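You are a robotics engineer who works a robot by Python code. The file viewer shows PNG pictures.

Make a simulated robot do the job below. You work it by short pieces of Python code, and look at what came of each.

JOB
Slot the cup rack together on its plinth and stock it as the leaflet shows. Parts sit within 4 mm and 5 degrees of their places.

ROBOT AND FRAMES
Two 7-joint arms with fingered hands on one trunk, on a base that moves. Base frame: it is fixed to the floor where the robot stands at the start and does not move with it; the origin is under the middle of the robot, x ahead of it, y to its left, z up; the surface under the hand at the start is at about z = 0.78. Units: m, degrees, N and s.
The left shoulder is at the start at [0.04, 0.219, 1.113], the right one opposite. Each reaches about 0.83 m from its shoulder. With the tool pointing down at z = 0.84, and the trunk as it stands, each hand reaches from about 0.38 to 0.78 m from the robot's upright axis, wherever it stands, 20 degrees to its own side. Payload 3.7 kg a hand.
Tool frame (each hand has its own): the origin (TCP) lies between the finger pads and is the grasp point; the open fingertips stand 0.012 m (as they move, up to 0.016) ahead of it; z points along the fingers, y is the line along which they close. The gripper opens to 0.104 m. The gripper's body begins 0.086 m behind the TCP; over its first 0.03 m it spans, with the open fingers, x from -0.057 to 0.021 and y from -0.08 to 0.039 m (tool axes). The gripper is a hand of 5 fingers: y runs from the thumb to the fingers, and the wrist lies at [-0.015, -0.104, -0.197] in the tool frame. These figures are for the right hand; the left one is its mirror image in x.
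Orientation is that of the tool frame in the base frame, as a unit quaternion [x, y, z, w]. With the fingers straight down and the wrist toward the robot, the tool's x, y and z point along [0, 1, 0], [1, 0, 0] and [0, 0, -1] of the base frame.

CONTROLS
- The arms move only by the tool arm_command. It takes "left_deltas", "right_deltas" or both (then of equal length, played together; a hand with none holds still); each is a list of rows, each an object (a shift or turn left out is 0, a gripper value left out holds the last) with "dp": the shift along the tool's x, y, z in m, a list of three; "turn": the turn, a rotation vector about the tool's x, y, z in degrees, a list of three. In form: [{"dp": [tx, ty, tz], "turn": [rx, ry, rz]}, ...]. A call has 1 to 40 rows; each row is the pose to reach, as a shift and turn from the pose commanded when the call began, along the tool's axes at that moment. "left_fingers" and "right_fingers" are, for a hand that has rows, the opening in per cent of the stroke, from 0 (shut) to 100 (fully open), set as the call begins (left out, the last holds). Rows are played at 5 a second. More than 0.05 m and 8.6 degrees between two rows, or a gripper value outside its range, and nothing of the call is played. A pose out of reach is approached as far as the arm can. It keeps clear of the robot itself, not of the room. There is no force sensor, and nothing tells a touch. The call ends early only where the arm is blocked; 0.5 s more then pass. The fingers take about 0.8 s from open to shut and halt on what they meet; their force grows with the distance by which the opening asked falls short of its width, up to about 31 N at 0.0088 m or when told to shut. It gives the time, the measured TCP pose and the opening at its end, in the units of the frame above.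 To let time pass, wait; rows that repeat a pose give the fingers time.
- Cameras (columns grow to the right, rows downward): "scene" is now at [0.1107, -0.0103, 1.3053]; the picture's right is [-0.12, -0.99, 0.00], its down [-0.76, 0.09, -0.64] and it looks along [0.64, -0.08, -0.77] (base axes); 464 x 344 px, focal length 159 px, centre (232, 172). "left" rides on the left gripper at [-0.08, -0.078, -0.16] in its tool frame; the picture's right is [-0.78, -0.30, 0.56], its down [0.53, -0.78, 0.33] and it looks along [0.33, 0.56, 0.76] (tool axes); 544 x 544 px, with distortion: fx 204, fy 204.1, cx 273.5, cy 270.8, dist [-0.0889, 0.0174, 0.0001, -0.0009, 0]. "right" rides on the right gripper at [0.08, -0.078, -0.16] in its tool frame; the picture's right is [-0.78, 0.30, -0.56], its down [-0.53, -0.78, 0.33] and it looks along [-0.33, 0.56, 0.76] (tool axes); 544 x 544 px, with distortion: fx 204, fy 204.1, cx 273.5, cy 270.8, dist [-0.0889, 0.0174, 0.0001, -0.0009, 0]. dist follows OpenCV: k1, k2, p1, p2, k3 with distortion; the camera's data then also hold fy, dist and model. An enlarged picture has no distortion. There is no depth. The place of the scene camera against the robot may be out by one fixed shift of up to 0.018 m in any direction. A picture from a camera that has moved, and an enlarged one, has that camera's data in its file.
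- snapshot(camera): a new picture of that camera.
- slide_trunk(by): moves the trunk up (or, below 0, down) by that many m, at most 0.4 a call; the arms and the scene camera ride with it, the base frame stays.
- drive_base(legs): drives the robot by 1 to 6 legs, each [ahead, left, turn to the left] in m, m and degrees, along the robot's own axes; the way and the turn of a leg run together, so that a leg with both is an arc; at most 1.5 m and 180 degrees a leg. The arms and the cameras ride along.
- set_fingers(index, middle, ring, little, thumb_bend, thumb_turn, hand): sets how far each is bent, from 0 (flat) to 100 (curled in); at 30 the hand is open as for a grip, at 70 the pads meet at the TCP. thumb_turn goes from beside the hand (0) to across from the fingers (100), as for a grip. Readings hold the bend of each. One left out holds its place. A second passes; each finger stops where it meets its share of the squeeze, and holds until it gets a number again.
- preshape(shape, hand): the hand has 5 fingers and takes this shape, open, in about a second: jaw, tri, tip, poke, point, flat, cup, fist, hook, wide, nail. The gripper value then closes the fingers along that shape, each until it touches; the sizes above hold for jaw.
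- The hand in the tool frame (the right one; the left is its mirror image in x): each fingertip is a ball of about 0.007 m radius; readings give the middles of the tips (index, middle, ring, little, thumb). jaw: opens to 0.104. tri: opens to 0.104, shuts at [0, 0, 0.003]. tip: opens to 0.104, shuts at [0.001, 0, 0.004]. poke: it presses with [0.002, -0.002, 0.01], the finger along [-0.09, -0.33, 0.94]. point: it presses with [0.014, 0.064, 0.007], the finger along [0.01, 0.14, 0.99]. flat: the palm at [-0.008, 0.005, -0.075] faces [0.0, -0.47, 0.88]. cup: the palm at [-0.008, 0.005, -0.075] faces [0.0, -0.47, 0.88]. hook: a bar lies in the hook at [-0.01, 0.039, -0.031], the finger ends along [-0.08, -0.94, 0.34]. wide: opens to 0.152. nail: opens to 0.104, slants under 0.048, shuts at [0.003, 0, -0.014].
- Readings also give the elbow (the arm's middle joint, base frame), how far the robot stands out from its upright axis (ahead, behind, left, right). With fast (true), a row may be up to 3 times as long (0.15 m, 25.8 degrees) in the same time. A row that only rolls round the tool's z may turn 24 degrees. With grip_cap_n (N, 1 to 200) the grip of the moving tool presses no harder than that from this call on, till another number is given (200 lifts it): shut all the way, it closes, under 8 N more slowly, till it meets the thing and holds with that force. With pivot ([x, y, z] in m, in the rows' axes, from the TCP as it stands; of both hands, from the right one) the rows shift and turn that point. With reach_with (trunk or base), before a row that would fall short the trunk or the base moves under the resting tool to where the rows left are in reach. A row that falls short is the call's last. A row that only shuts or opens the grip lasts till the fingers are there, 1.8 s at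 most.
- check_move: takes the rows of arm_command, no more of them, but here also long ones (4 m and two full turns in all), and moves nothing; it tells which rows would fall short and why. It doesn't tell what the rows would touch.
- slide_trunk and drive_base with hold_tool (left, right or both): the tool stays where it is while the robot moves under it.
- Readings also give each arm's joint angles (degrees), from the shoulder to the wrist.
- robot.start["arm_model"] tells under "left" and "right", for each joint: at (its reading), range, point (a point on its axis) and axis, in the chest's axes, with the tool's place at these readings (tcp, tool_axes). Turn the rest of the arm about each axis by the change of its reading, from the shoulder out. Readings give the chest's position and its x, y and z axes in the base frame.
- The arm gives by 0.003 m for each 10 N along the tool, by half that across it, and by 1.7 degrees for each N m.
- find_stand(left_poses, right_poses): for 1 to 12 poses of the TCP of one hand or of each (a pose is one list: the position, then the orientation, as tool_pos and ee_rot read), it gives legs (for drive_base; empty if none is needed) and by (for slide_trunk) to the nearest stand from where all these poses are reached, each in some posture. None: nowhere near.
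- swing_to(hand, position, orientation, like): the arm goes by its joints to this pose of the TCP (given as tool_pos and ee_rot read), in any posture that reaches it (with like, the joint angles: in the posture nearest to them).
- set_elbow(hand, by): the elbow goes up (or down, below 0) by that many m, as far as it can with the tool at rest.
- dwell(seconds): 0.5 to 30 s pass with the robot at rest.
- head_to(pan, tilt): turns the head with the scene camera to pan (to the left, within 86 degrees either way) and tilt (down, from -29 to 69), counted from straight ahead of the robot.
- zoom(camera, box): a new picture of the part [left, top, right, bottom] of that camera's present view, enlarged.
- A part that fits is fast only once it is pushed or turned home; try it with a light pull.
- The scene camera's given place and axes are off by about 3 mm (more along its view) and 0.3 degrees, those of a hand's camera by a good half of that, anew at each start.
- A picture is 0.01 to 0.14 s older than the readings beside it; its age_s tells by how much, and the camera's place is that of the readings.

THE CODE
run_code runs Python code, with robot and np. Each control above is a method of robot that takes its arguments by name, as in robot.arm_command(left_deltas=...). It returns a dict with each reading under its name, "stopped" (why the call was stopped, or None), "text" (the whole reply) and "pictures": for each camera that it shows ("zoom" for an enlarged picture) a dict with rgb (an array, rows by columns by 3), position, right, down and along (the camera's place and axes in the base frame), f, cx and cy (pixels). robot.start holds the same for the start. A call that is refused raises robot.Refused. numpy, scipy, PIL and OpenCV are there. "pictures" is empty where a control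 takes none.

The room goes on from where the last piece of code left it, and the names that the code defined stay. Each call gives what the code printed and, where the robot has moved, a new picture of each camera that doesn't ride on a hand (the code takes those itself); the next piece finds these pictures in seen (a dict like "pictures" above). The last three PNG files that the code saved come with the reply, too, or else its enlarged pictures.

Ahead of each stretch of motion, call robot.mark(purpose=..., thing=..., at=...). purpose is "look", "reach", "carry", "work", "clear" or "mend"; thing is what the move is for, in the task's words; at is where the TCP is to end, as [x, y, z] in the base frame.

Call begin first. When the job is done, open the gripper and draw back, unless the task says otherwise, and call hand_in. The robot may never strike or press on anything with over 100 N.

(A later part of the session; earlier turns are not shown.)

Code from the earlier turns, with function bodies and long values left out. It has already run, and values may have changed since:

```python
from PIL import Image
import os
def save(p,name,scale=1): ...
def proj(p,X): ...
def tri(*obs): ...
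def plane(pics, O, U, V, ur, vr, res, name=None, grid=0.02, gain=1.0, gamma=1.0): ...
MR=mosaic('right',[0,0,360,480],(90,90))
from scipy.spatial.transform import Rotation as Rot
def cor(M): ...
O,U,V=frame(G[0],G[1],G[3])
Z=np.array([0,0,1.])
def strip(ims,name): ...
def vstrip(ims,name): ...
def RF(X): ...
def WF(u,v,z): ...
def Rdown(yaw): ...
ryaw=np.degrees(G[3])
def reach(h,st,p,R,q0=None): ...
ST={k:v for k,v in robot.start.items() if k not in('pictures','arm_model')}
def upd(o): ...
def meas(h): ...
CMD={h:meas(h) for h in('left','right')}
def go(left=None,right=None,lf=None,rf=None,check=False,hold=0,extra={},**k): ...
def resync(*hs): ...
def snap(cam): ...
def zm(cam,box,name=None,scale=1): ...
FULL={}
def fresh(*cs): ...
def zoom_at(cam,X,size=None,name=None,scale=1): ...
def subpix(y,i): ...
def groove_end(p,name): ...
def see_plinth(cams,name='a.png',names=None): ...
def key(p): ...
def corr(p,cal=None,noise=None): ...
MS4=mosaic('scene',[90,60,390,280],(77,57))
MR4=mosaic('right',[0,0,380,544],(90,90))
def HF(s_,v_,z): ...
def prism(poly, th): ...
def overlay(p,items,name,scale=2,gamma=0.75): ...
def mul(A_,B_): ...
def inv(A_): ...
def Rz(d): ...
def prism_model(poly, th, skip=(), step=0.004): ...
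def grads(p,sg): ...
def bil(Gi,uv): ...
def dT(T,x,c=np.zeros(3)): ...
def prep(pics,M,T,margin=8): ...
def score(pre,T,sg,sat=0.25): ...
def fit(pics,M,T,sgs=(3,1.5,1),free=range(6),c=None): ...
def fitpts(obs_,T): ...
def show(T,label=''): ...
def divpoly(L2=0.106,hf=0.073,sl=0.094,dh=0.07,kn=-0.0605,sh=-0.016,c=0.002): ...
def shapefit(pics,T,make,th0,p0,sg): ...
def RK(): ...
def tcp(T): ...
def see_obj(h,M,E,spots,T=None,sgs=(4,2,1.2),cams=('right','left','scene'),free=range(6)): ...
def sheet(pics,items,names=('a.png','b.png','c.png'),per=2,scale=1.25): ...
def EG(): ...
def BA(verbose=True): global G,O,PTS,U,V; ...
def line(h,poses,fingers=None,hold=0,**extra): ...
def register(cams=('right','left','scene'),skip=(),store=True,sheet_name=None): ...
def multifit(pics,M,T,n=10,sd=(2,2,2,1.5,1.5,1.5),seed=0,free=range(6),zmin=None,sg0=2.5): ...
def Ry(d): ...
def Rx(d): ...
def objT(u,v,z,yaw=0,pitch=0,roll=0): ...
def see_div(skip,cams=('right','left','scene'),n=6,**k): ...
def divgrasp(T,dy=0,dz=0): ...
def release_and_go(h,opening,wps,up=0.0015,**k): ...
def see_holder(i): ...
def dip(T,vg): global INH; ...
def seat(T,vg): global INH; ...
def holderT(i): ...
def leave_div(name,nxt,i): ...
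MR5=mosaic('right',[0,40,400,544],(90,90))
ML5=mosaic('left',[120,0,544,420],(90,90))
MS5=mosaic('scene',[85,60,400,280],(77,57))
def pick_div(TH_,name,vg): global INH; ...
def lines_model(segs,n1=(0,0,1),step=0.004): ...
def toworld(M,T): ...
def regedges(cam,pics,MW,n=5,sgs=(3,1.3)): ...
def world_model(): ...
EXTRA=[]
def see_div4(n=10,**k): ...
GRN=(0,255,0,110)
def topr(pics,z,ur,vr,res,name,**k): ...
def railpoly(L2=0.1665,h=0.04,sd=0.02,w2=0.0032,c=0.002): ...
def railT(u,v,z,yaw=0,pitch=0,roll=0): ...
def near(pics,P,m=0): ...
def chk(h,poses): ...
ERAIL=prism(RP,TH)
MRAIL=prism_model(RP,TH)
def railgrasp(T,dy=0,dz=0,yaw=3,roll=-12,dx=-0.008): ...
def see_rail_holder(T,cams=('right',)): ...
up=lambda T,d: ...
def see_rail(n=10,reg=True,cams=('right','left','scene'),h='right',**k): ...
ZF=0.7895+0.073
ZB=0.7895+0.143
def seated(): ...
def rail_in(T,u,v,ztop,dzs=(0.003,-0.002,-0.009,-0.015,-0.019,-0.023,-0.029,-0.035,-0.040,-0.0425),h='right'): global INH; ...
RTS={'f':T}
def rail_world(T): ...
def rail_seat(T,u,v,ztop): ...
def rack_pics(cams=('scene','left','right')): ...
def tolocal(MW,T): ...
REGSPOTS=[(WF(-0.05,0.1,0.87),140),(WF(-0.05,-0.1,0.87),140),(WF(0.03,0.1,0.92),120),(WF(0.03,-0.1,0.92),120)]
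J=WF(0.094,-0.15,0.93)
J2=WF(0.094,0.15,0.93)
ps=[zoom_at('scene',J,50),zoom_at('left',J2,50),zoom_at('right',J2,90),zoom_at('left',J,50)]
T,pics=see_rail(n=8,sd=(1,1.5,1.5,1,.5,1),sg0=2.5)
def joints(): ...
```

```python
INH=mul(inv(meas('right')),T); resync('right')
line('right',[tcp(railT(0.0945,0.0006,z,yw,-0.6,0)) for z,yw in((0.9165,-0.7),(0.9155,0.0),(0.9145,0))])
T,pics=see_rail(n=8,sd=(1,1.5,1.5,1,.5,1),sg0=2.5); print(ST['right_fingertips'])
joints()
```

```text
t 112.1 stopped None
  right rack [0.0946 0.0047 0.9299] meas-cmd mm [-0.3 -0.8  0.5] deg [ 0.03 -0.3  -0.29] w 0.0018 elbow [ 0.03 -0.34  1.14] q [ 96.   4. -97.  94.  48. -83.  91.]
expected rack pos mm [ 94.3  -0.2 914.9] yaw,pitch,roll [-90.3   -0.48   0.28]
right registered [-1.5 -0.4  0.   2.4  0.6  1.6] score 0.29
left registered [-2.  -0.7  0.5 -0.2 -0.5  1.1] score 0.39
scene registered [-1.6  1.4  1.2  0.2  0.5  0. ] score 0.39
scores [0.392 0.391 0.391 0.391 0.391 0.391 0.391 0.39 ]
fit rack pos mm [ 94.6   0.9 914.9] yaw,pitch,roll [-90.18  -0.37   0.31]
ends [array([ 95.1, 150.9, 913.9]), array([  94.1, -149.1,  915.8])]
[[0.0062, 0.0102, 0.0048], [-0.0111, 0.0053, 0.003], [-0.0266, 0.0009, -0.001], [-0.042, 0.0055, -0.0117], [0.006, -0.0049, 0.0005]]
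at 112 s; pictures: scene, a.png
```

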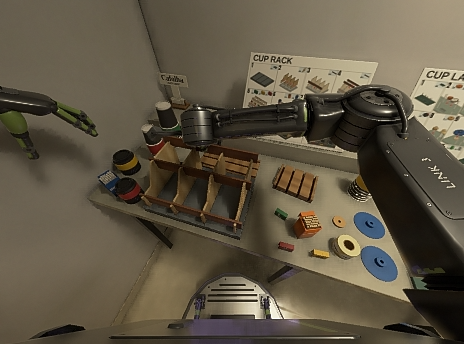

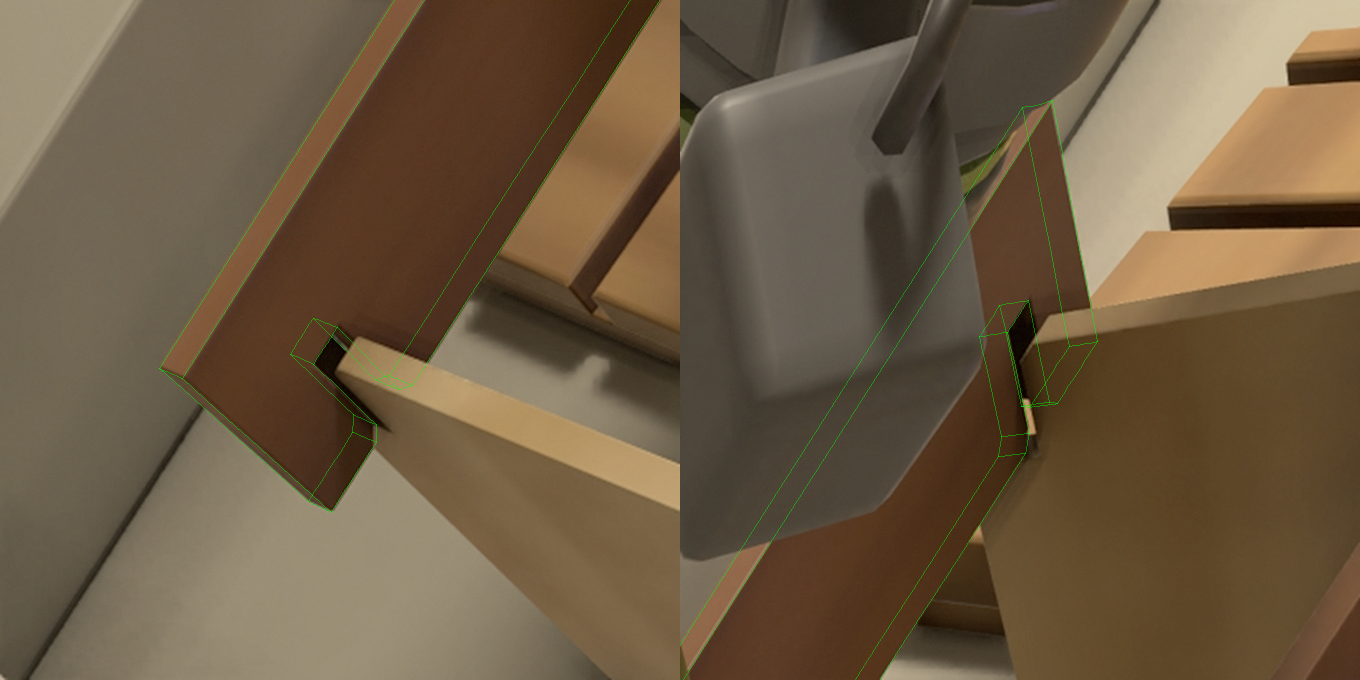

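```python
INH=mul(inv(meas('right')),T); resync('right')
robot.mark(purpose='carry',thing='back rail',at=WF(0.094,0.008,0.906).tolist())
line('right',[tcp(railT(0.0946,0.0006,z,0,pt_,0)) for z,pt_ in((0.9125,-0.3),(0.9095,-0.2),(0.906,0))])
T,pics=see_rail(n=6,sd=(1,1.5,1.5,1,.5,1),sg0=2.5)
E=[RF(T[0]+T[1]@[e*0.15,0,0]) for e in(-1,1)]
if max(e[2] for e in E)<0.9095:
    line('right',[tcp(railT(0.0946,0.0006,z)) for z in(0.901,0.896,0.892,0.889)])
    T,pics=see_rail(n=6,sd=(1,1.5,1.5,1,.5,1),sg0=2.5)
ps=[zoom_at('scene',J,50),zoom_at('left',J2,50),zoom_at('right',J2,90),zoom_at('left',J,50)]
sheet(ps,[],per=2,names=('a.png','b.png'))
```

```text
t 113.0 stopped None
  right rack [0.0943 0.0042 0.921 ] meas-cmd mm [-0.3 -0.1 -0.1] deg [-0.09 -0.09  0.34] w 0.0018 elbow [ 0.03 -0.34  1.14] q [ 95.   5. -99.  94.  48. -81.  92.]
expected rack pos mm [ 94.3   0.5 905.9] yaw,pitch,roll [-89.66  -0.06   0.11]
right registered [-1.1 -1.4 -0.2  2.3  1.1  1.7] score 0.27
left registered [-0.9 -1.4  1.1 -1.4  0.4  1.3] score 0.38
scene registered [-1.4  1.7  1.4  0.1  0.5  0.2] score 0.39
scores [0.378 0.378 0.378 0.378 0.378 0.378]
fit rack pos mm [ 95.1   0.7 905. ] yaw,pitch,roll [-90.28  -0.34  -0.1 ]
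ends [array([ 95.9, 150.7, 904.1]), array([  94.4, -149.3,  905.9])]
t 114.0 stopped None
  right rack [0.095  0.0056 0.9073] meas-cmd mm [0.4 1.3 3.2] deg [ 0.08 -0.41  0.35] w 0.0018 elbow [ 0.03 -0.34  1.13] q [  94.    4. -100.   94.   46.  -80.   93.]
expected rack pos mm [ 95.1   1.9 892.2] yaw,pitch,roll [-89.64   0.2    0.37]
right registered [-1.5 -2.5 -0.1  1.4  0.3  1.3] score 0.25
left registered [-2.1 -1.3  0.5 -1.1 -0.8  0.5] score 0.39
scene registered [-0.7  0.6  1.  -0.6  0.4  0.6] score 0.39
scores [0.36  0.36  0.359 0.359 0.359 0.359]
fit rack pos mm [ 95.6   0.9 892. ] yaw,pitch,roll [-90.16   0.11   0.44]
ends [array([ 96. , 150.9, 892.2]), array([  95.2, -149.1,  891.7])]
at 114 s; pictures: scene, a.png, b.png
```

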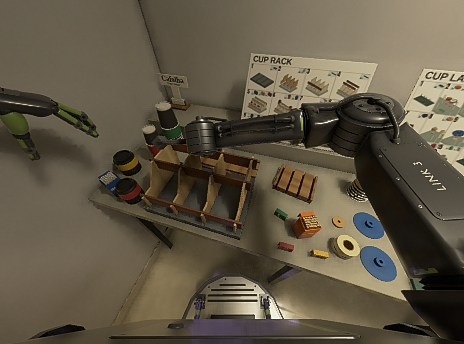

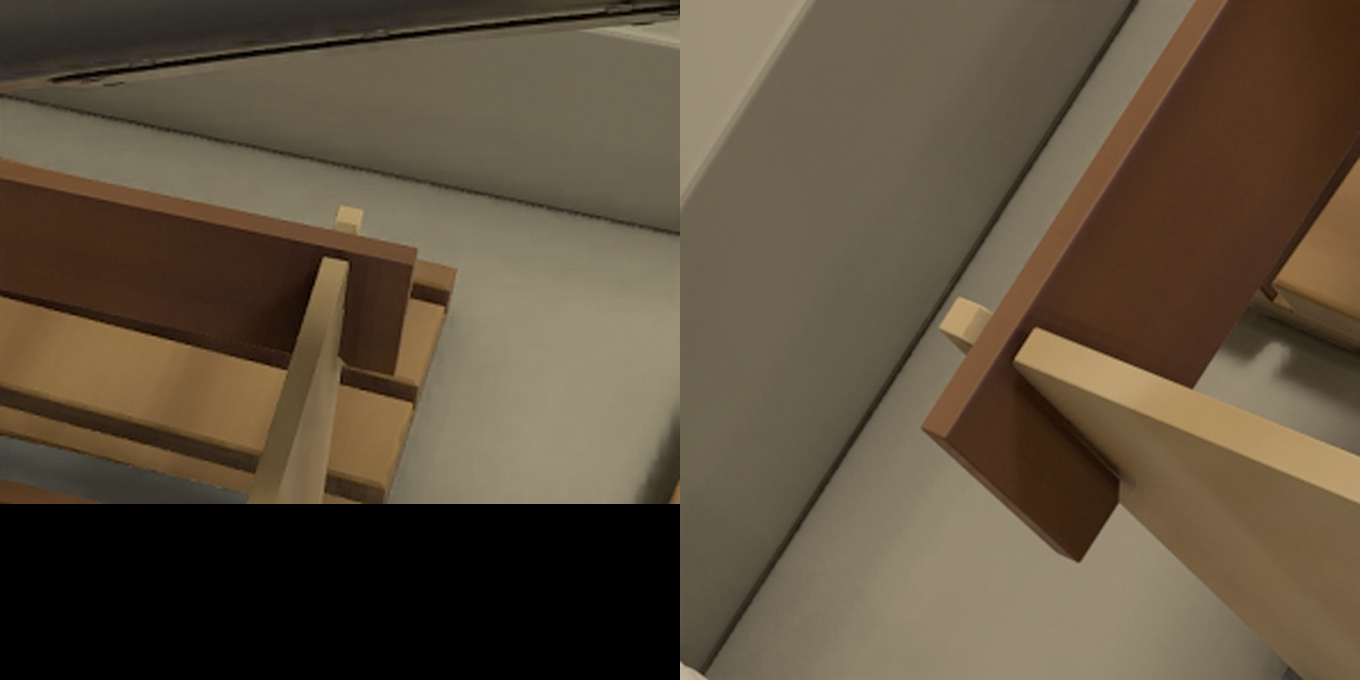

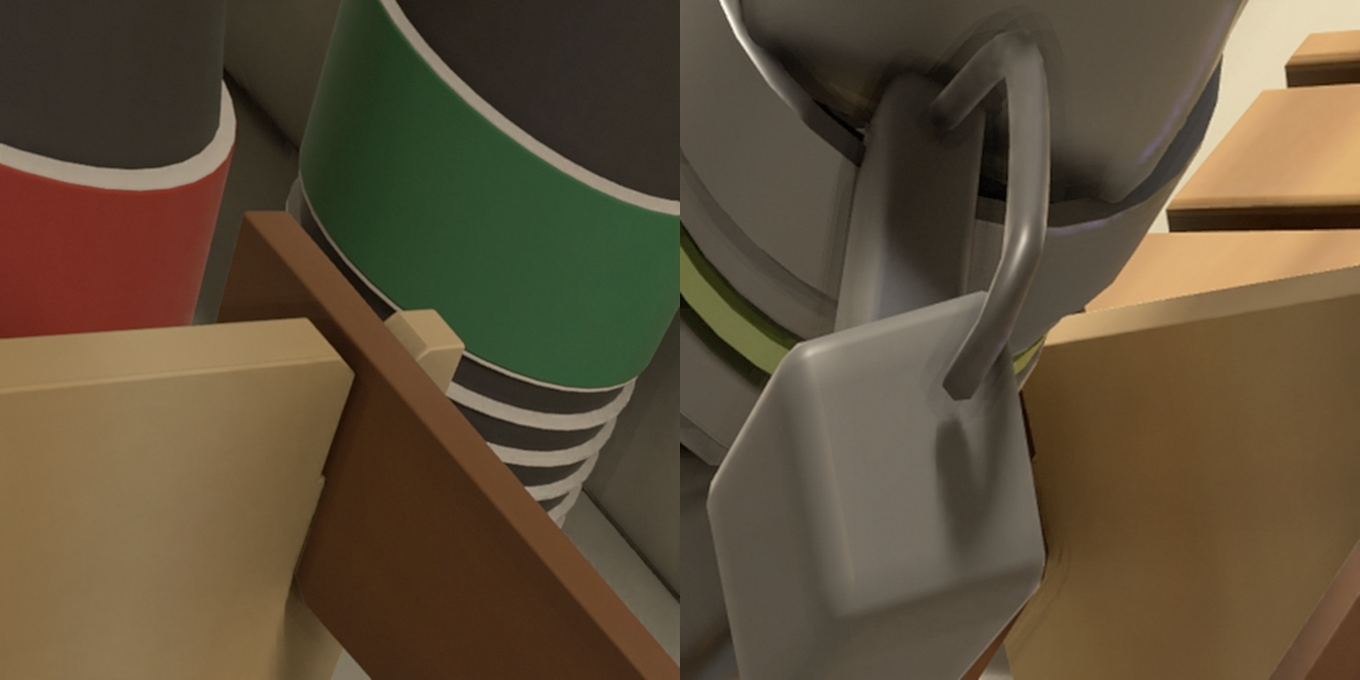

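```python
RTS['b']=railT(0.095,0.0005,ZB-0.04); EXTRA.append(rail_world(RTS['b']))
# leaflet plane from points seen in two stored views
def best_tile(M,X):
    b=None
    for p in M:
        u,v=proj(corr(p),X); H,W=p['rgb'].shape[:2]; m=min(u,W-u,v,H-v)
        if (X-p['position'])@p['along']>0 and (b is None or m>b[0]): b=(m,p)
    return b[1]
for al in (62,68,74):
    Wv=U*np.cos(np.radians(al))+Z*np.sin(np.radians(al))
    plane(cor(MR5),WF(0.289,0,0.863),-V,Wv,(0.22,0.44),(0.13,0.0),0.0005,'t%d.png'%al,grid=0.02,gain=1.2,gamma=0.8)
    plane(cor(MS4),WF(0.289,0,0.863),-V,Wv,(0.22,0.44),(0.13,0.0),0.0005,'s%d.png'%al,grid=0.02,gain=1.2,gamma=0.8)
strip([Image.open('t%d.png'%a).copy() for a in(62,68,74)],'t.png');strip([Image.open('s%d.png'%a).copy() for a in(62,68,74)],'s.png'); vstrip([Image.open('t.png').copy(),Image.open('s.png').copy()],'a.png')
for f in os.listdir('.'):
    if f[0] in 'ts' and f.endswith('.png'): os.remove(f)
```

```text
at 114 s; pictures: a.png
```

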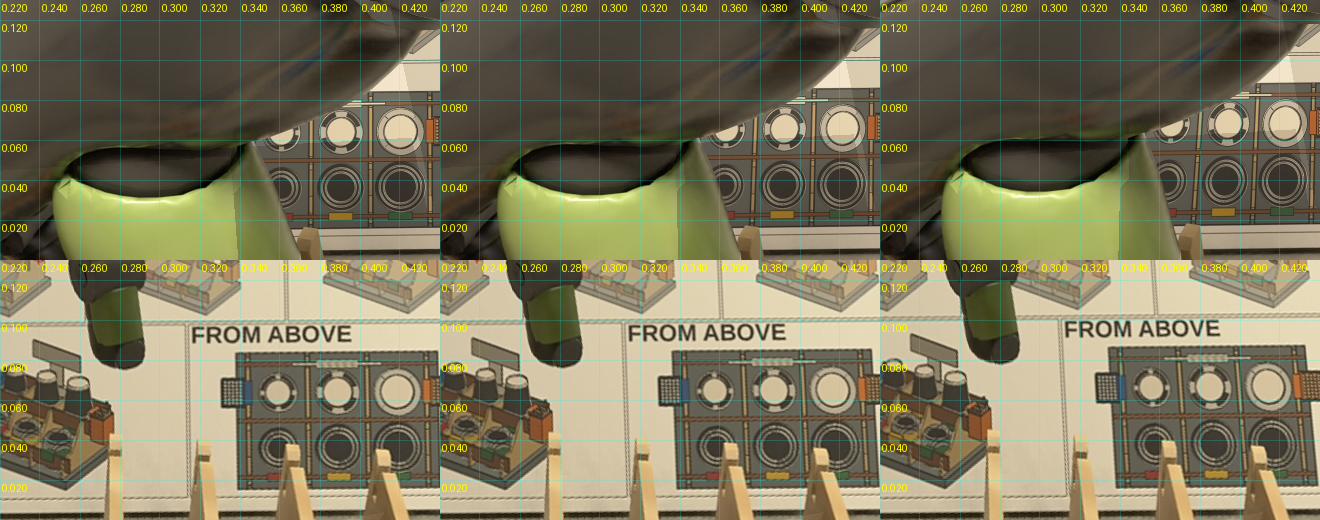

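```python
al=62; Wv=U*np.cos(np.radians(al))+Z*np.sin(np.radians(al))
plane(cor(MR5),WF(0.289,0,0.863),-V,Wv,(0.325,0.46),(0.095,0.008),0.00011,'a.png',grid=0,gain=1.2,gamma=0.8)
pl=zoom_at('left',WF(0.289,-0.39,0.863)+Wv*0.05,50,'b.png',1.8)
ps=zoom_at('scene',WF(0.289,-0.39,0.863)+Wv*0.05,45,'c.png',2.2)
```

```text
at 114 s; pictures: a.png, b.png, c.png
```

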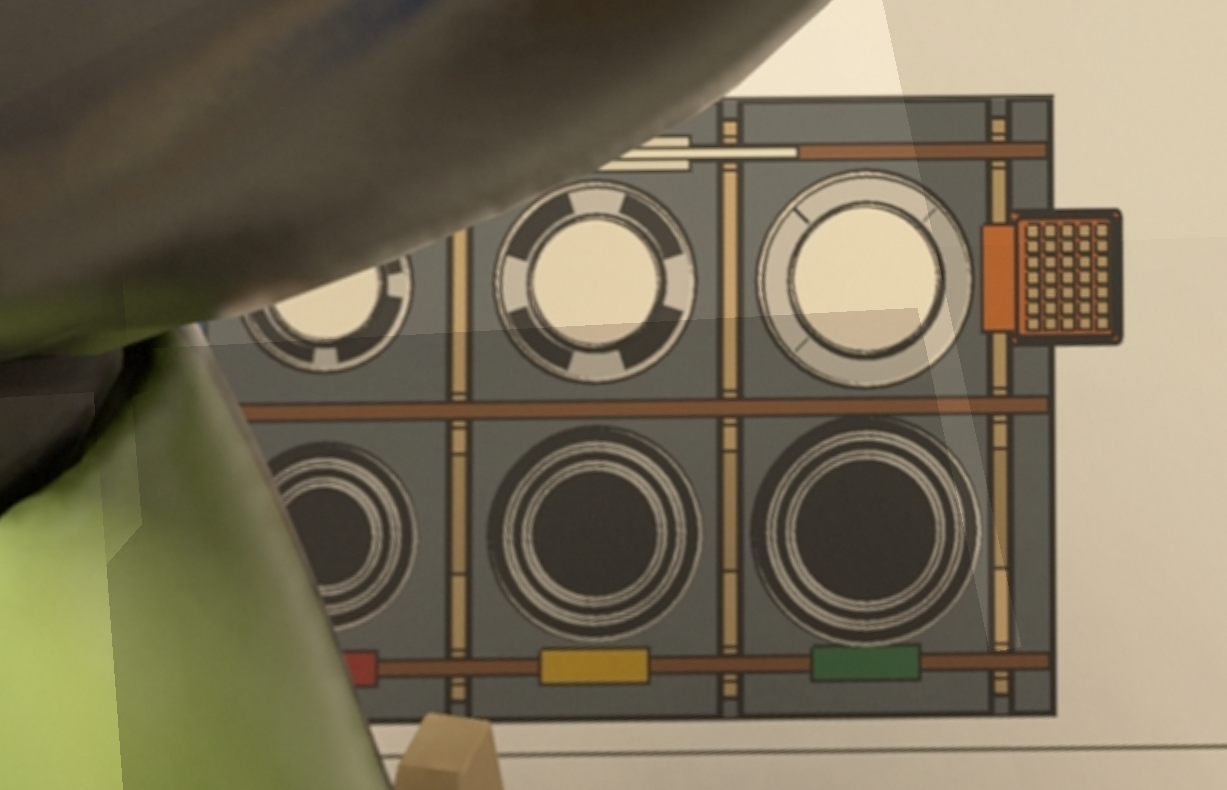

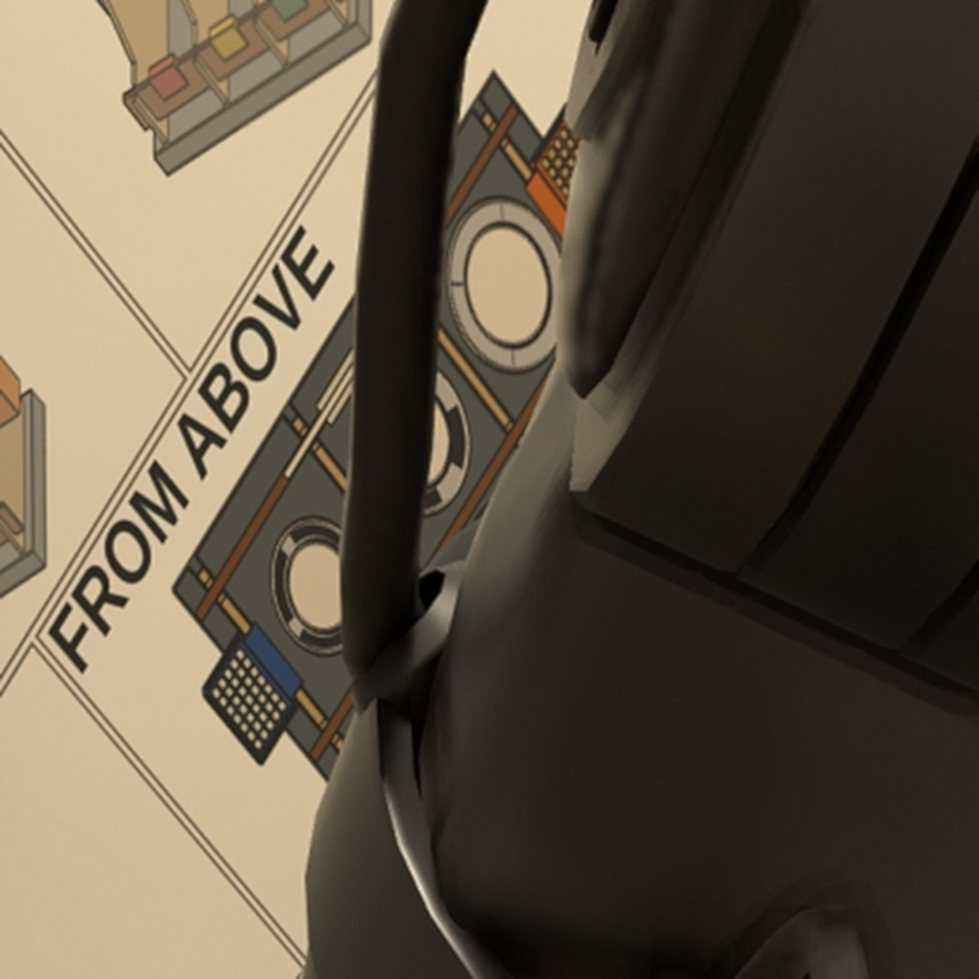

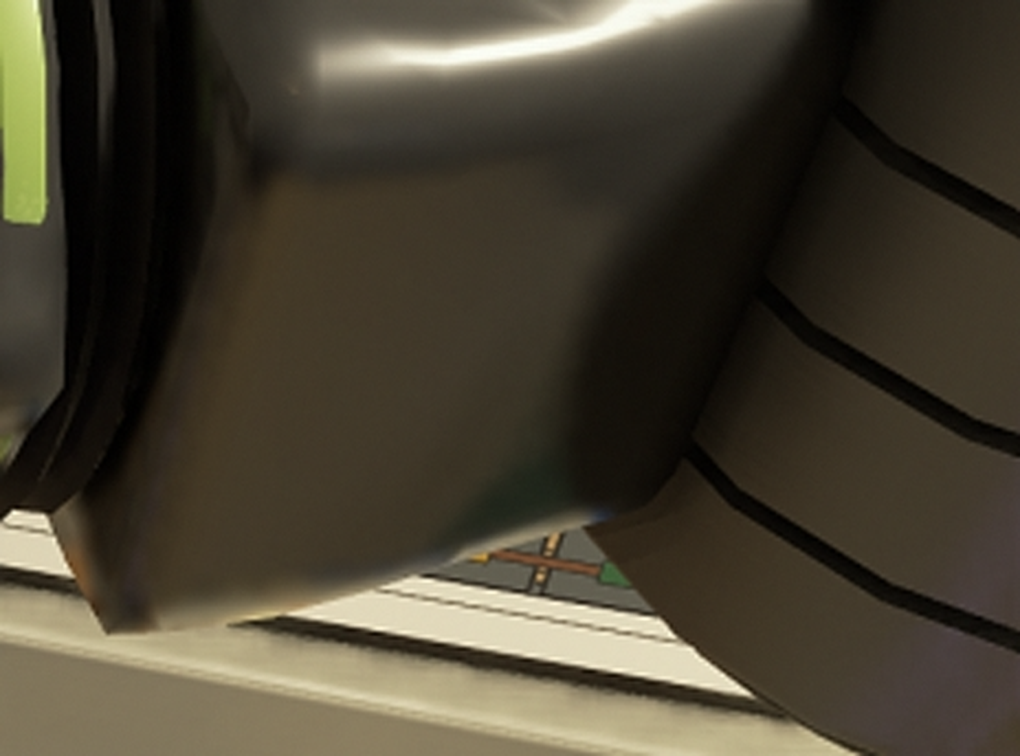

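```python
topr(MR4,0.806,(-0.15,0.06),(-0.47,-0.22),0.0003,'t1.png',grid=0.02,gain=1.2,gamma=0.8)
topr(MS5,0.806,(-0.15,0.06),(-0.47,-0.22),0.0003,'t2.png',grid=0.02,gain=1.2,gamma=0.8)
topr(MR,0.806,(-0.15,0.06),(-0.47,-0.22),0.0003,'t3.png',grid=0.02,gain=1.2,gamma=0.8)
os.rename('t1.png','a.png');os.rename('t2.png','b.png');os.rename('t3.png','c.png')
```

```text
at 114 s; pictures: a.png, b.png, c.png
```

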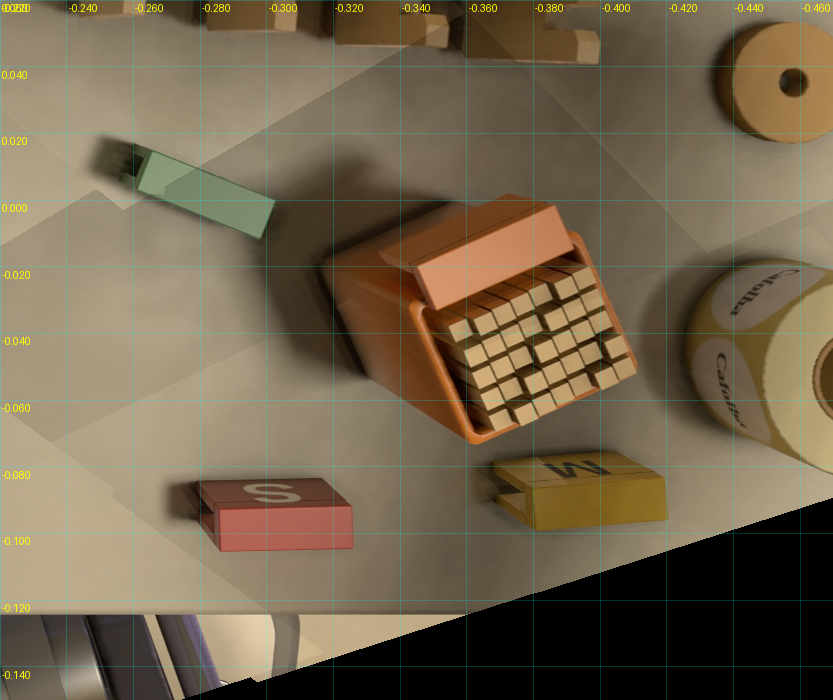

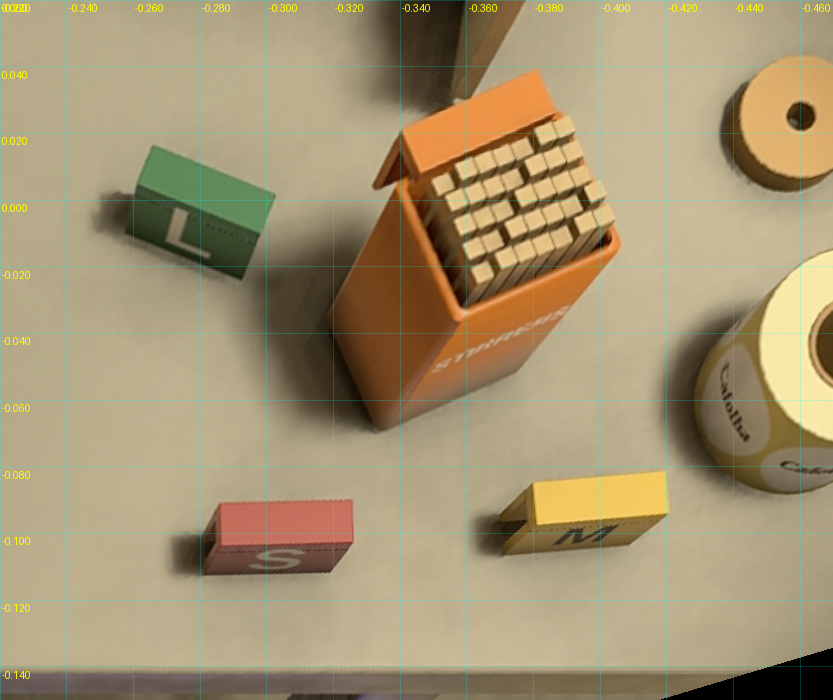

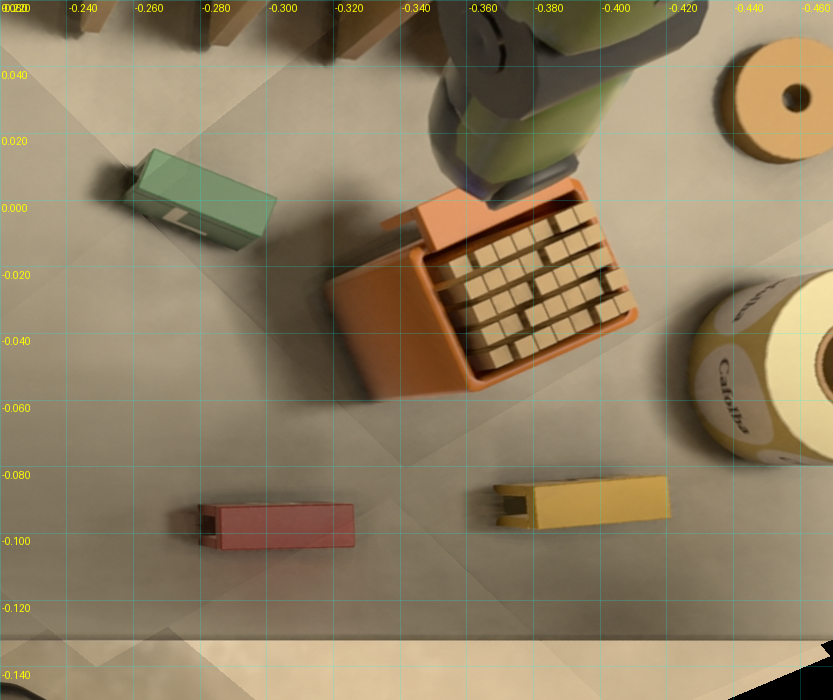

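```python
def t2(items,z0,ur,vr,res):
    # items: (mosaic, px, py) picked on top views made at height z0
    ob=[]
    for M,px,py in items:
        X=WF(ur[1]-py*res,vr[1]-px*res,z0); q=corr(M[0]); ob.append((q,*proj(q,X)))
    X,e=tri(*ob); return RF(X),max(e)
a=(0.806,(-0.15,0.06),(-0.47,-0.22),0.0003)
for n,it in {'hook back left':[(MR4,415,265),(MS5,402,131),(MR,415,209)],'hook front left':[(MR4,434,310),(MS5,420,174),(MR,434,254)],'hook back right':[(MR4,555,206),(MS5,538,71)],
 'rim front left':[(MR4,471,445),(MS5,457,322),(MR,471,392)],'rim front right':[(MS5,621,246),(MR,639,319)],'rim back left':[(MR4,409,304),(MS5,397,182),(MR,409,252)],
 'hook tip':[(MS5,374,188),(MR,381,226)],'foot back left':[(MR4,322,262),(MS5,329,321),(MR,325,286)],'stick':[(MR4,497,421),(MS5,482,273),(MR,498,360)],
 'red top fl':[(MR4,221,551),(MS5,221,545),(MR,222,548)],'red foot fl':[(MS5,204,575),(MR,200,545)],'red foot br':[(MR4,322,479)]}.items():
    if len(it)>1: print(n,t2(it,*a))
def tagpoly(w=0.00625,h=0.025,s=0.0032,d=0.021,c=0.002): return np.array([(-w,0),(-s-c,0),(-s,c),(-s,d),(s,d),(s,c),(s+c,0),(w,0),(w,h),(-w,h)])
def swapxy(M):
    # profile across (y), extruded along x
    M=M.copy()
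    if M.ndim==3: return M[:,:,[1,0,2]]
    for k in(0,3,6,9): M[:,[k,k+1]]=M[:,[k+1,k]]
    return M
def boxmodel(poly,L,step=0.002,skip=()):
    M=prism_model(poly,L,skip=skip,step=step); M=M[M[:,4]==0]; out=[M]; poly=np.array(poly); n=len(poly)
    area=np.sum(poly[:,0]*np.roll(poly[:,1],-1)-np.roll(poly[:,0],-1)*poly[:,1])
    def nrm(i):
        d=poly[(i+1)%n]-poly[i%n]; d=d/np.linalg.norm(d); return np.sign(area)*np.array([d[1],0,-d[0]])
    for i in range(n):
        if i in skip or (i-1)%n in skip or nrm(i-1)@nrm(i)>0.8: continue
        k=int(L/step); out.append(np.array([(poly[i][0],(j+.5)/k*L-L/2,poly[i][1],0,1,0,*nrm(i-1),*nrm(i)) for j in range(k)]))
    return swapxy(np.concatenate(out))
TP=tagpoly(); ETAG=swapxy(prism(TP,0.04)); MTAG=boxmodel(TP,0.04,skip=(1,2,3,4,5))
TAG={}
for n,(u,v,yw) in dict(green=(0.002,-0.282,-21),red=(-0.0978,-0.306,1),yellow=(-0.091,-0.400,5)).items():
    T_=railT(u,v,0.782,yw); ps=[best_tile(M,T_[0]+Z*0.012) for M in (MR,MR4,MS5,MS4,ML5,MR5)]; ps=[p for p in ps if (lambda uv:10<uv[0]<p['rgb'].shape[1]-10 and 10<uv[1]<p['rgb'].shape[0]-10)(proj(corr(p),T_[0]+Z*0.012))]
    TAG[n],sc=multifit(ps,MTAG,T_,n=5,sd=(1,1,1,0,0,2),free=(0,1,2,5),sg0=2); show(TAG[n],n+' %d'%len(ps))
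    if n=='green': pg=ps
def crop(p,X,items,half=60,scale=4):
    im=overlay(p,items,None,scale); u,v=proj(corr(p),X)*scale; return im.crop((int(u-half*scale),int(v-half*scale),int(u+half*scale),int(v+half*scale)))
strip([crop(p,TAG['green'][0]+Z*0.012,[(ETAG,TAG['green'],(255,0,0,130))],90 if i==len(pg)-1 else 60,2.5 if i==len(pg)-1 else 3.5) for i,p in enumerate(pg)][-3:],'a.png')
for z,nm in((0.82,'t1.png'),(0.83,'t2.png')):
    topr(MR,z,(-0.11,0.0),(-0.52,-0.40),0.0003,'t3.png',grid=0.02); topr(MS5,z,(-0.11,0.0),(-0.52,-0.40),0.0003,'t4.png',grid=0.02); topr(MR4,z,(-0.11,0.0),(-0.52,-0.40),0.0003,'t5.png',grid=0.02); strip([Image.open('t%d.png'%i).copy() for i in(3,4,5)],nm)
vstrip([Image.open('t1.png').copy(),Image.open('t2.png').copy()],'b.png')
def clean():
    for f in os.listdir('.'):
        if f[0] in 'ts' and f.endswith('.png'): os.remove(f)
clean()
```

```text
hook back left (array([-0.0114, -0.324 ,  0.8594]), 0.0006)
hook front left (array([-0.0232, -0.3287,  0.86  ]), 0.0007)
hook back right (array([ 0.0045, -0.3603,  0.8602]), 0.0002)
rim front left (array([-0.0599, -0.3405,  0.8548]), 0.0002)
rim front right (array([-0.0408, -0.3838,  0.8578]), 0.0)
rim back left (array([-0.0224, -0.3241,  0.855 ]), 0.0005)
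hook tip (array([-0.0124, -0.324 ,  0.8347]), 0.0001)
foot back left (array([-0.0228, -0.3261,  0.778 ]), 0.0006)
stick (array([-0.0515, -0.3439,  0.8636]), 0.0006)
red top fl (array([-0.1043, -0.2858,  0.8086]), 0.0002)
red foot fl (array([-0.1049, -0.2856,  0.7821]), 0.0001)
scores [0.469 0.469 0.468 0.468 0.468]
green 6 rack pos mm [   2.  -281.4  783.3] yaw,pitch,roll [-111.72    0.      0.  ]
scores [0.441 0.441 0.441 0.441 0.441]
red 6 rack pos mm [ -98.1 -305.1  783. ] yaw,pitch,roll [-88.81   0.     0.  ]
scores [0.423 0.423 0.423 0.423 0.423]
yellow 6 rack pos mm [ -90.5 -399.   782.9] yaw,pitch,roll [-85.34   0.     0.  ]
at 114 s; pictures: a.png, b.png
```

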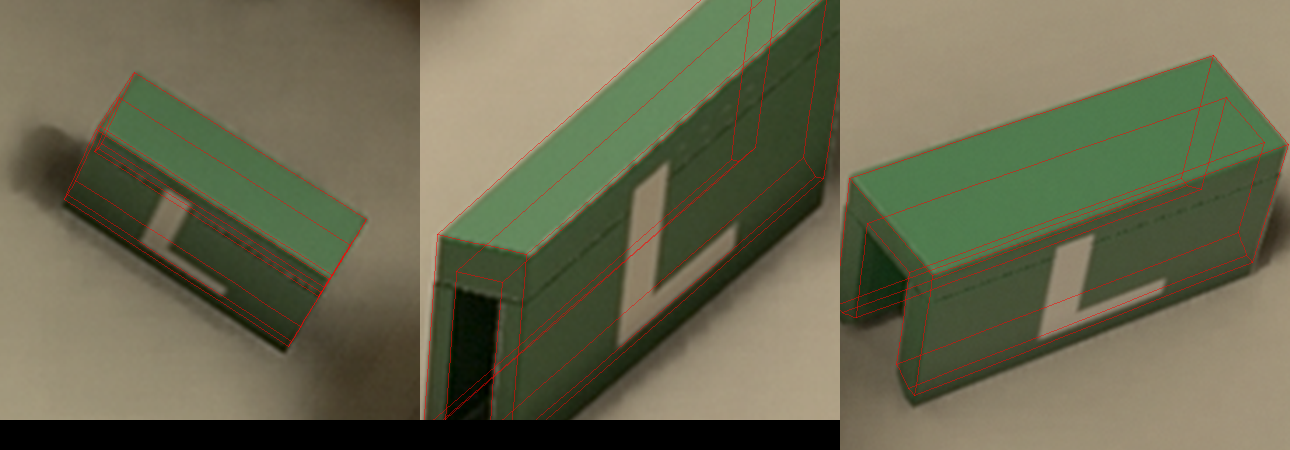

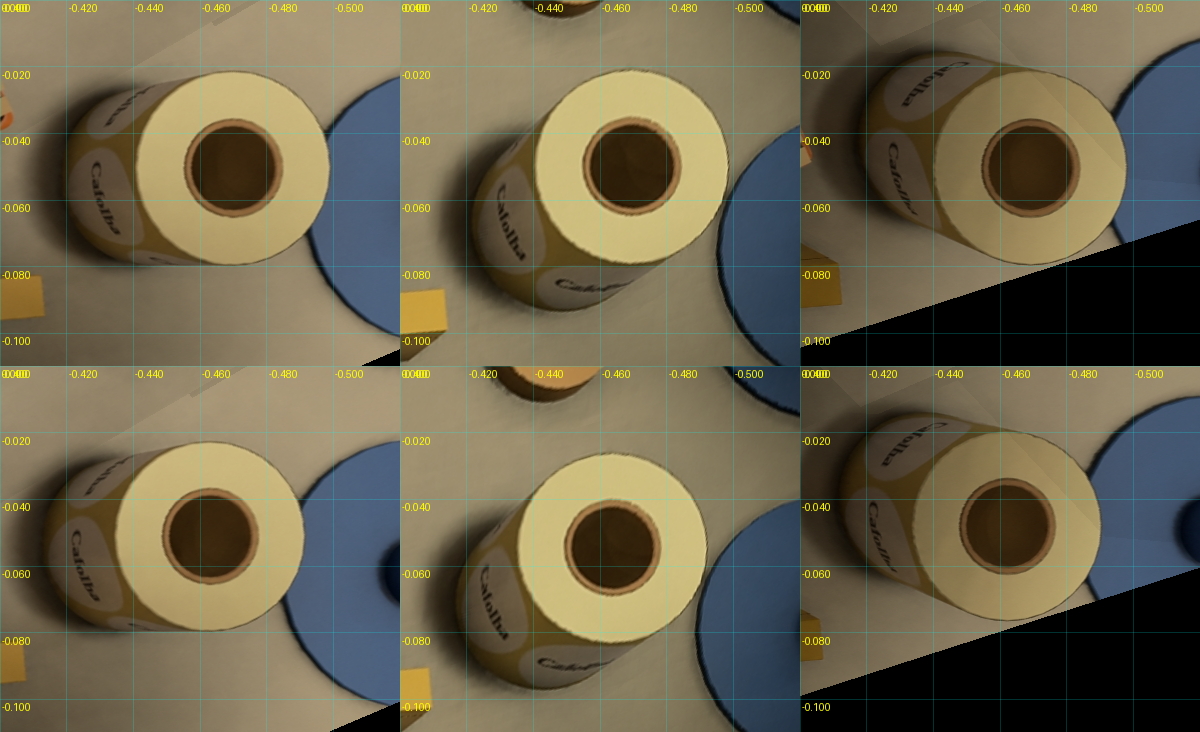

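```python
TP=tagpoly(h=0.028,d=0.022); ETAG=swapxy(prism(TP,0.04)); MTAG=boxmodel(TP,0.04,skip=(1,2,3,4,5))
for n in TAG:
    T_=up(TAG[n],-0.003); ps=[best_tile(M,T_[0]+Z*0.012) for M in (MR,MR4,MS5,MS4,ML5,MR5)]
    TAG[n],sc=multifit(ps,MTAG,T_,n=3,sd=(1,1,1,0,0,2),free=(0,1,2,5),sg0=1.6); show(TAG[n],n)
def taggrasp(T,dz=0,tilt=0,lean=0,dx=0.003,dy=0,yaw=0):
    # thumb on the far side; tilt: wrist toward the robot; lean: wrist to the right
    return mul(T,(np.array([dx,dy,0.021+dz]),Ry(lean)@Rx(tilt)@Rz(yaw)@Rdown(270)))
def stand(): 
    c=ST['chest position']; return (c[0],c[1],ST['robot x, y, heading'][2],c[2])
def iks(h,ps,st=None,q=None):
    q=q if q is not None else ST[h+'_joint angles']
    for a in ps: q,e,el,d=reach(h,st or stand(),*a,q0=q); print('  ',np.round(q),'err %.3f'%e,'elbow',np.round(RF(el),2),'d %.2f'%d,'wrist',np.round(RF(a[0]+a[1]@[-0.015 if h=='right' else 0.015,-0.104,-0.197]),2))
ZT=ZF-0.022
p,R=CMD['right']
for n,v,tl,ln in(('green',-0.1,0,0),('yellow',0,8,0),('red',0.1,8,10)):
    print(n); seq=[(WF(0.05,-0.2,0.98),Rdown(ryaw+90)),(WF(0.0,-0.3,0.92),Rdown(ryaw+150)),taggrasp(TAG[n],0.05,tl,ln),taggrasp(TAG[n],0,tl,ln),taggrasp(TAG[n],0.1,tl,ln),taggrasp(railT(-0.094,v,ZT),0.06,tl,ln),taggrasp(railT(-0.094,v,ZT),0,tl,ln)]
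    iks('right',seq); chk('right',seq)
```

```text
scores [0.512 0.512 0.512]
green rack pos mm [   2.  -281.4  780.2] yaw,pitch,roll [-111.79    0.      0.  ]
scores [0.499 0.499 0.499]
red rack pos mm [ -97.8 -305.2  780.3] yaw,pitch,roll [-88.62   0.     0.  ]
scores [0.462 0.462 0.462]
yellow rack pos mm [ -90.5 -399.   780. ] yaw,pitch,roll [-85.32   0.     0.  ]
green
   [105.  51. -97. 114. 109. -55. -13.] err 0.000 elbow [-0.01 -0.59  1.17] d 0.37 wrist [ 0.06 -0.3   1.18]
   [ 92.  56. -92. 110. 128. -83. -82.] err 0.000 elbow [-0.02 -0.61  1.12] d 0.38 wrist [ 0.1  -0.34  1.12]
   [ 85.  50. -96. 105. 122. -80. -91.] err 0.000 elbow [-0.   -0.58  1.09] d 0.40 wrist [ 0.1  -0.31  1.05]
   [ 80.  48. -98. 102. 118. -76. -95.] err 0.000 elbow [ 0.   -0.57  1.07] d 0.41 wrist [ 0.1  -0.31  1.  ]
   [ 90.  51. -93. 107. 126. -85. -88.] err 0.000 elbow [-0.   -0.58  1.11] d 0.40 wrist [ 0.1  -0.31  1.1 ]
   [ 91.  13. -91.  95. 128. -84. -83.] err 0.000 elbow [ 0.04 -0.38  1.12] d 0.44 wrist [ 0.01 -0.09  1.12]
   [ 86.  12. -96.  94. 123. -80. -86.] err 0.000 elbow [ 0.04 -0.38  1.09] d 0.44 wrist [ 0.01 -0.09  1.06]
every row is in reach
right 
yellow
   [105.  51. -97. 114. 109. -55. -13.] err 0.000 elbow [-0.01 -0.59  1.17] d 0.37 wrist [ 0.06 -0.3   1.18]
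   [ 92.  56. -92. 110. 128. -83. -82.] err 0.000 elbow [-0.02 -0.61  1.12] d 0.38 wrist [ 0.1  -0.34  1.12]
   [  86.   70.  -99.  135.  109.  -89. -104.] err 0.000 elbow [-0.07 -0.67  1.1 ] d 0.27 wrist [-0.02 -0.38  1.06]
   [  80.   68. -103.  132.  100.  -83. -106.] err 0.000 elbow [-0.07 -0.66  1.09] d 0.28 wrist [-0.02 -0.38  1.01]
   [  92.   71.  -94.  136.  118.  -94. -102.] err 0.000 elbow [-0.07 -0.67  1.12] d 0.26 wrist [-0.02 -0.38  1.11]
   [ 93.  -6. -91.  76. 122. -85. -83.] err 0.000 elbow [ 0.01 -0.28  1.13] d 0.51 wrist [-0.02  0.01  1.13]
   [ 88.  -7. -96.  75. 118. -81. -85.] err 0.000 elbow [ 0.01 -0.28  1.1 ] d 0.51 wrist [-0.02  0.01  1.07]
every row is in reach
right 
red
   [105.  51. -97. 114. 109. -55. -13.] err 0.000 elbow [-0.01 -0.59  1.17] d 0.37 wrist [ 0.06 -0.3   1.18]
   [ 92.  56. -92. 110. 128. -83. -82.] err 0.000 elbow [-0.02 -0.61  1.12] d 0.38 wrist [ 0.1  -0.34  1.12]
   [ 84.  59. -97. 134. 110. -75. -97.] err 0.000 elbow [-0.03 -0.62  1.1 ] d 0.28 wrist [-0.02 -0.33  1.06]
   [  78.   57. -101.  131.  102.  -71.  -99.] err 0.000 elbow [-0.03 -0.61  1.07] d 0.29 wrist [-0.02 -0.33  1.01]
   [ 90.  59. -92. 135. 119. -80. -94.] err 0.000 elbow [-0.03 -0.62  1.12] d 0.27 wrist [-0.02 -0.33  1.11]
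   [ 92. -20. -89.  54. 120. -82. -94.] err 0.000 elbow [-0.03 -0.22  1.12] d 0.56 wrist [-0.02  0.08  1.13]
   [ 85. -20. -93.  53. 117. -78. -97.] err 0.000 elbow [-0.04 -0.22  1.09] d 0.56 wrist [-0.02  0.08  1.07]
every row is in reach
right
at 114 s; pictures: scene
```

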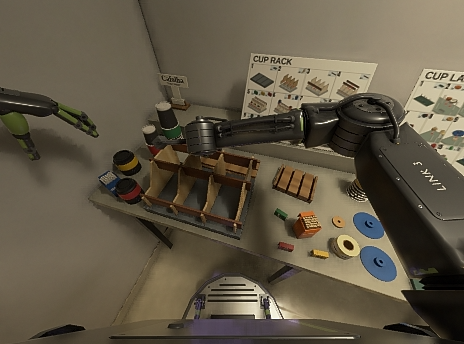

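```python
p,R=CMD['right']
robot.mark(purpose='clear',thing='back rail',at=(p+Z*0.07).tolist())
line('right',[(p+Z*0.003,R),(p+Z*0.003,R),(p+Z*0.018,R),(p+Z*0.048,R),(p+Z*0.07,R)],fingers=24)
robot.mark(purpose='reach',thing='green tag',at=taggrasp(TAG['green'])[0].tolist())
o=upd(robot.preshape(shape='tri',hand='right')); print(ST['right_fingertips'],ST['right_bend'])
wr=[(WF(0.06,-0.2,0.985),Rdown(ryaw+85)),(WF(0.01,-0.275,0.93),Rdown(ryaw+135)),taggrasp(TAG['green'],0.05)]
go(right=wr,rf=26,v=0.045,wmax=8.2); print(ST['right_fingertips'])
def see_tag(T,cams=('right',),free=(0,1,2,5),n=6,sd=(1.5,1.5,1,0,0,2),name='a.png',reg=False,sg0=2.5):
    fresh('right','left','scene'); pics=[]
    for cam in cams:
        p=zoom_at(cam,T[0]+Z*0.012,90 if cam!='scene' else 60)
        if p is None: continue
        if reg: regedges(cam,[p]+[x for x in (zoom_at(cam,X,sz if cam!='scene' else 77) for X,sz in REGSPOTS) if x],world_model(),n=4)
        pics.append(p)
    T2,sc=multifit(pics,MTAG,T,n=n,sd=sd,free=free,sg0=sg0); show(T,'expected'); show(T2,'fit')
    sheet(pics,[(ETAG,T2,(255,0,255,150))]+([(ERAIL,RTS['f'],(0,255,255,120))] if reg else []),names=(name,),per=3,scale=0.85 if len(pics)>2 else 1.2); return T2,pics
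Tg,_=see_tag(TAG['green']); print('tcp in tag frame',mul(inv(Tg),meas('right'))[0]); save(FULL['right'],'b.png',1.6); zoom_at('left',meas('right')[0]+Z*0.02,90,'c.png',1.6);
```

```text
t 115.6 stopped None
  right rack [0.0948 0.0058 0.9737] meas-cmd mm [ 0.2  1.5 -0.4] deg [-0.17 -0.18  0.33] w 0.0244 elbow [ 0.03 -0.35  1.17] q [100.   5. -94.  94.  53. -84.  88.]
[[0.0081, 0.055, 0.0048], [-0.0093, 0.0595, 0.0043], [-0.0258, -0.0073, -0.0524], [-0.0373, -0.009, -0.0592], [0.0007, -0.0577, 0.0021]] [32.0, 30.0, 93.0, 94.0, 34.0, 98.0]
t 121.0 stopped None
  right rack [ 0.0024 -0.2843  0.8537] meas-cmd mm [ 1.5 -0.1  2.5] deg [0.05 0.15 0.4 ] w 0.0256 elbow [-0.   -0.58  1.07] q [ 78.  49. -86. 105. 118. -86. -89.]
[[0.0085, 0.0212, 0.0039], [-0.0088, 0.0204, 0.0041], [-0.0243, -0.0066, -0.056], [-0.0361, -0.0085, -0.0605], [0.0003, -0.0214, 0.0027]]
scores [0.392 0.386 0.379 0.376 0.375 0.353]
expected rack pos mm [   2.  -281.4  780.2] yaw,pitch,roll [-111.79    0.      0.  ]
fit rack pos mm [   3.3 -281.7  783.8] yaw,pitch,roll [-112.09    0.      0.  ]
tcp in tag frame [0.0028 0.0002 0.0699]
at 121 s; pictures: scene, a.png, b.png, c.png
```

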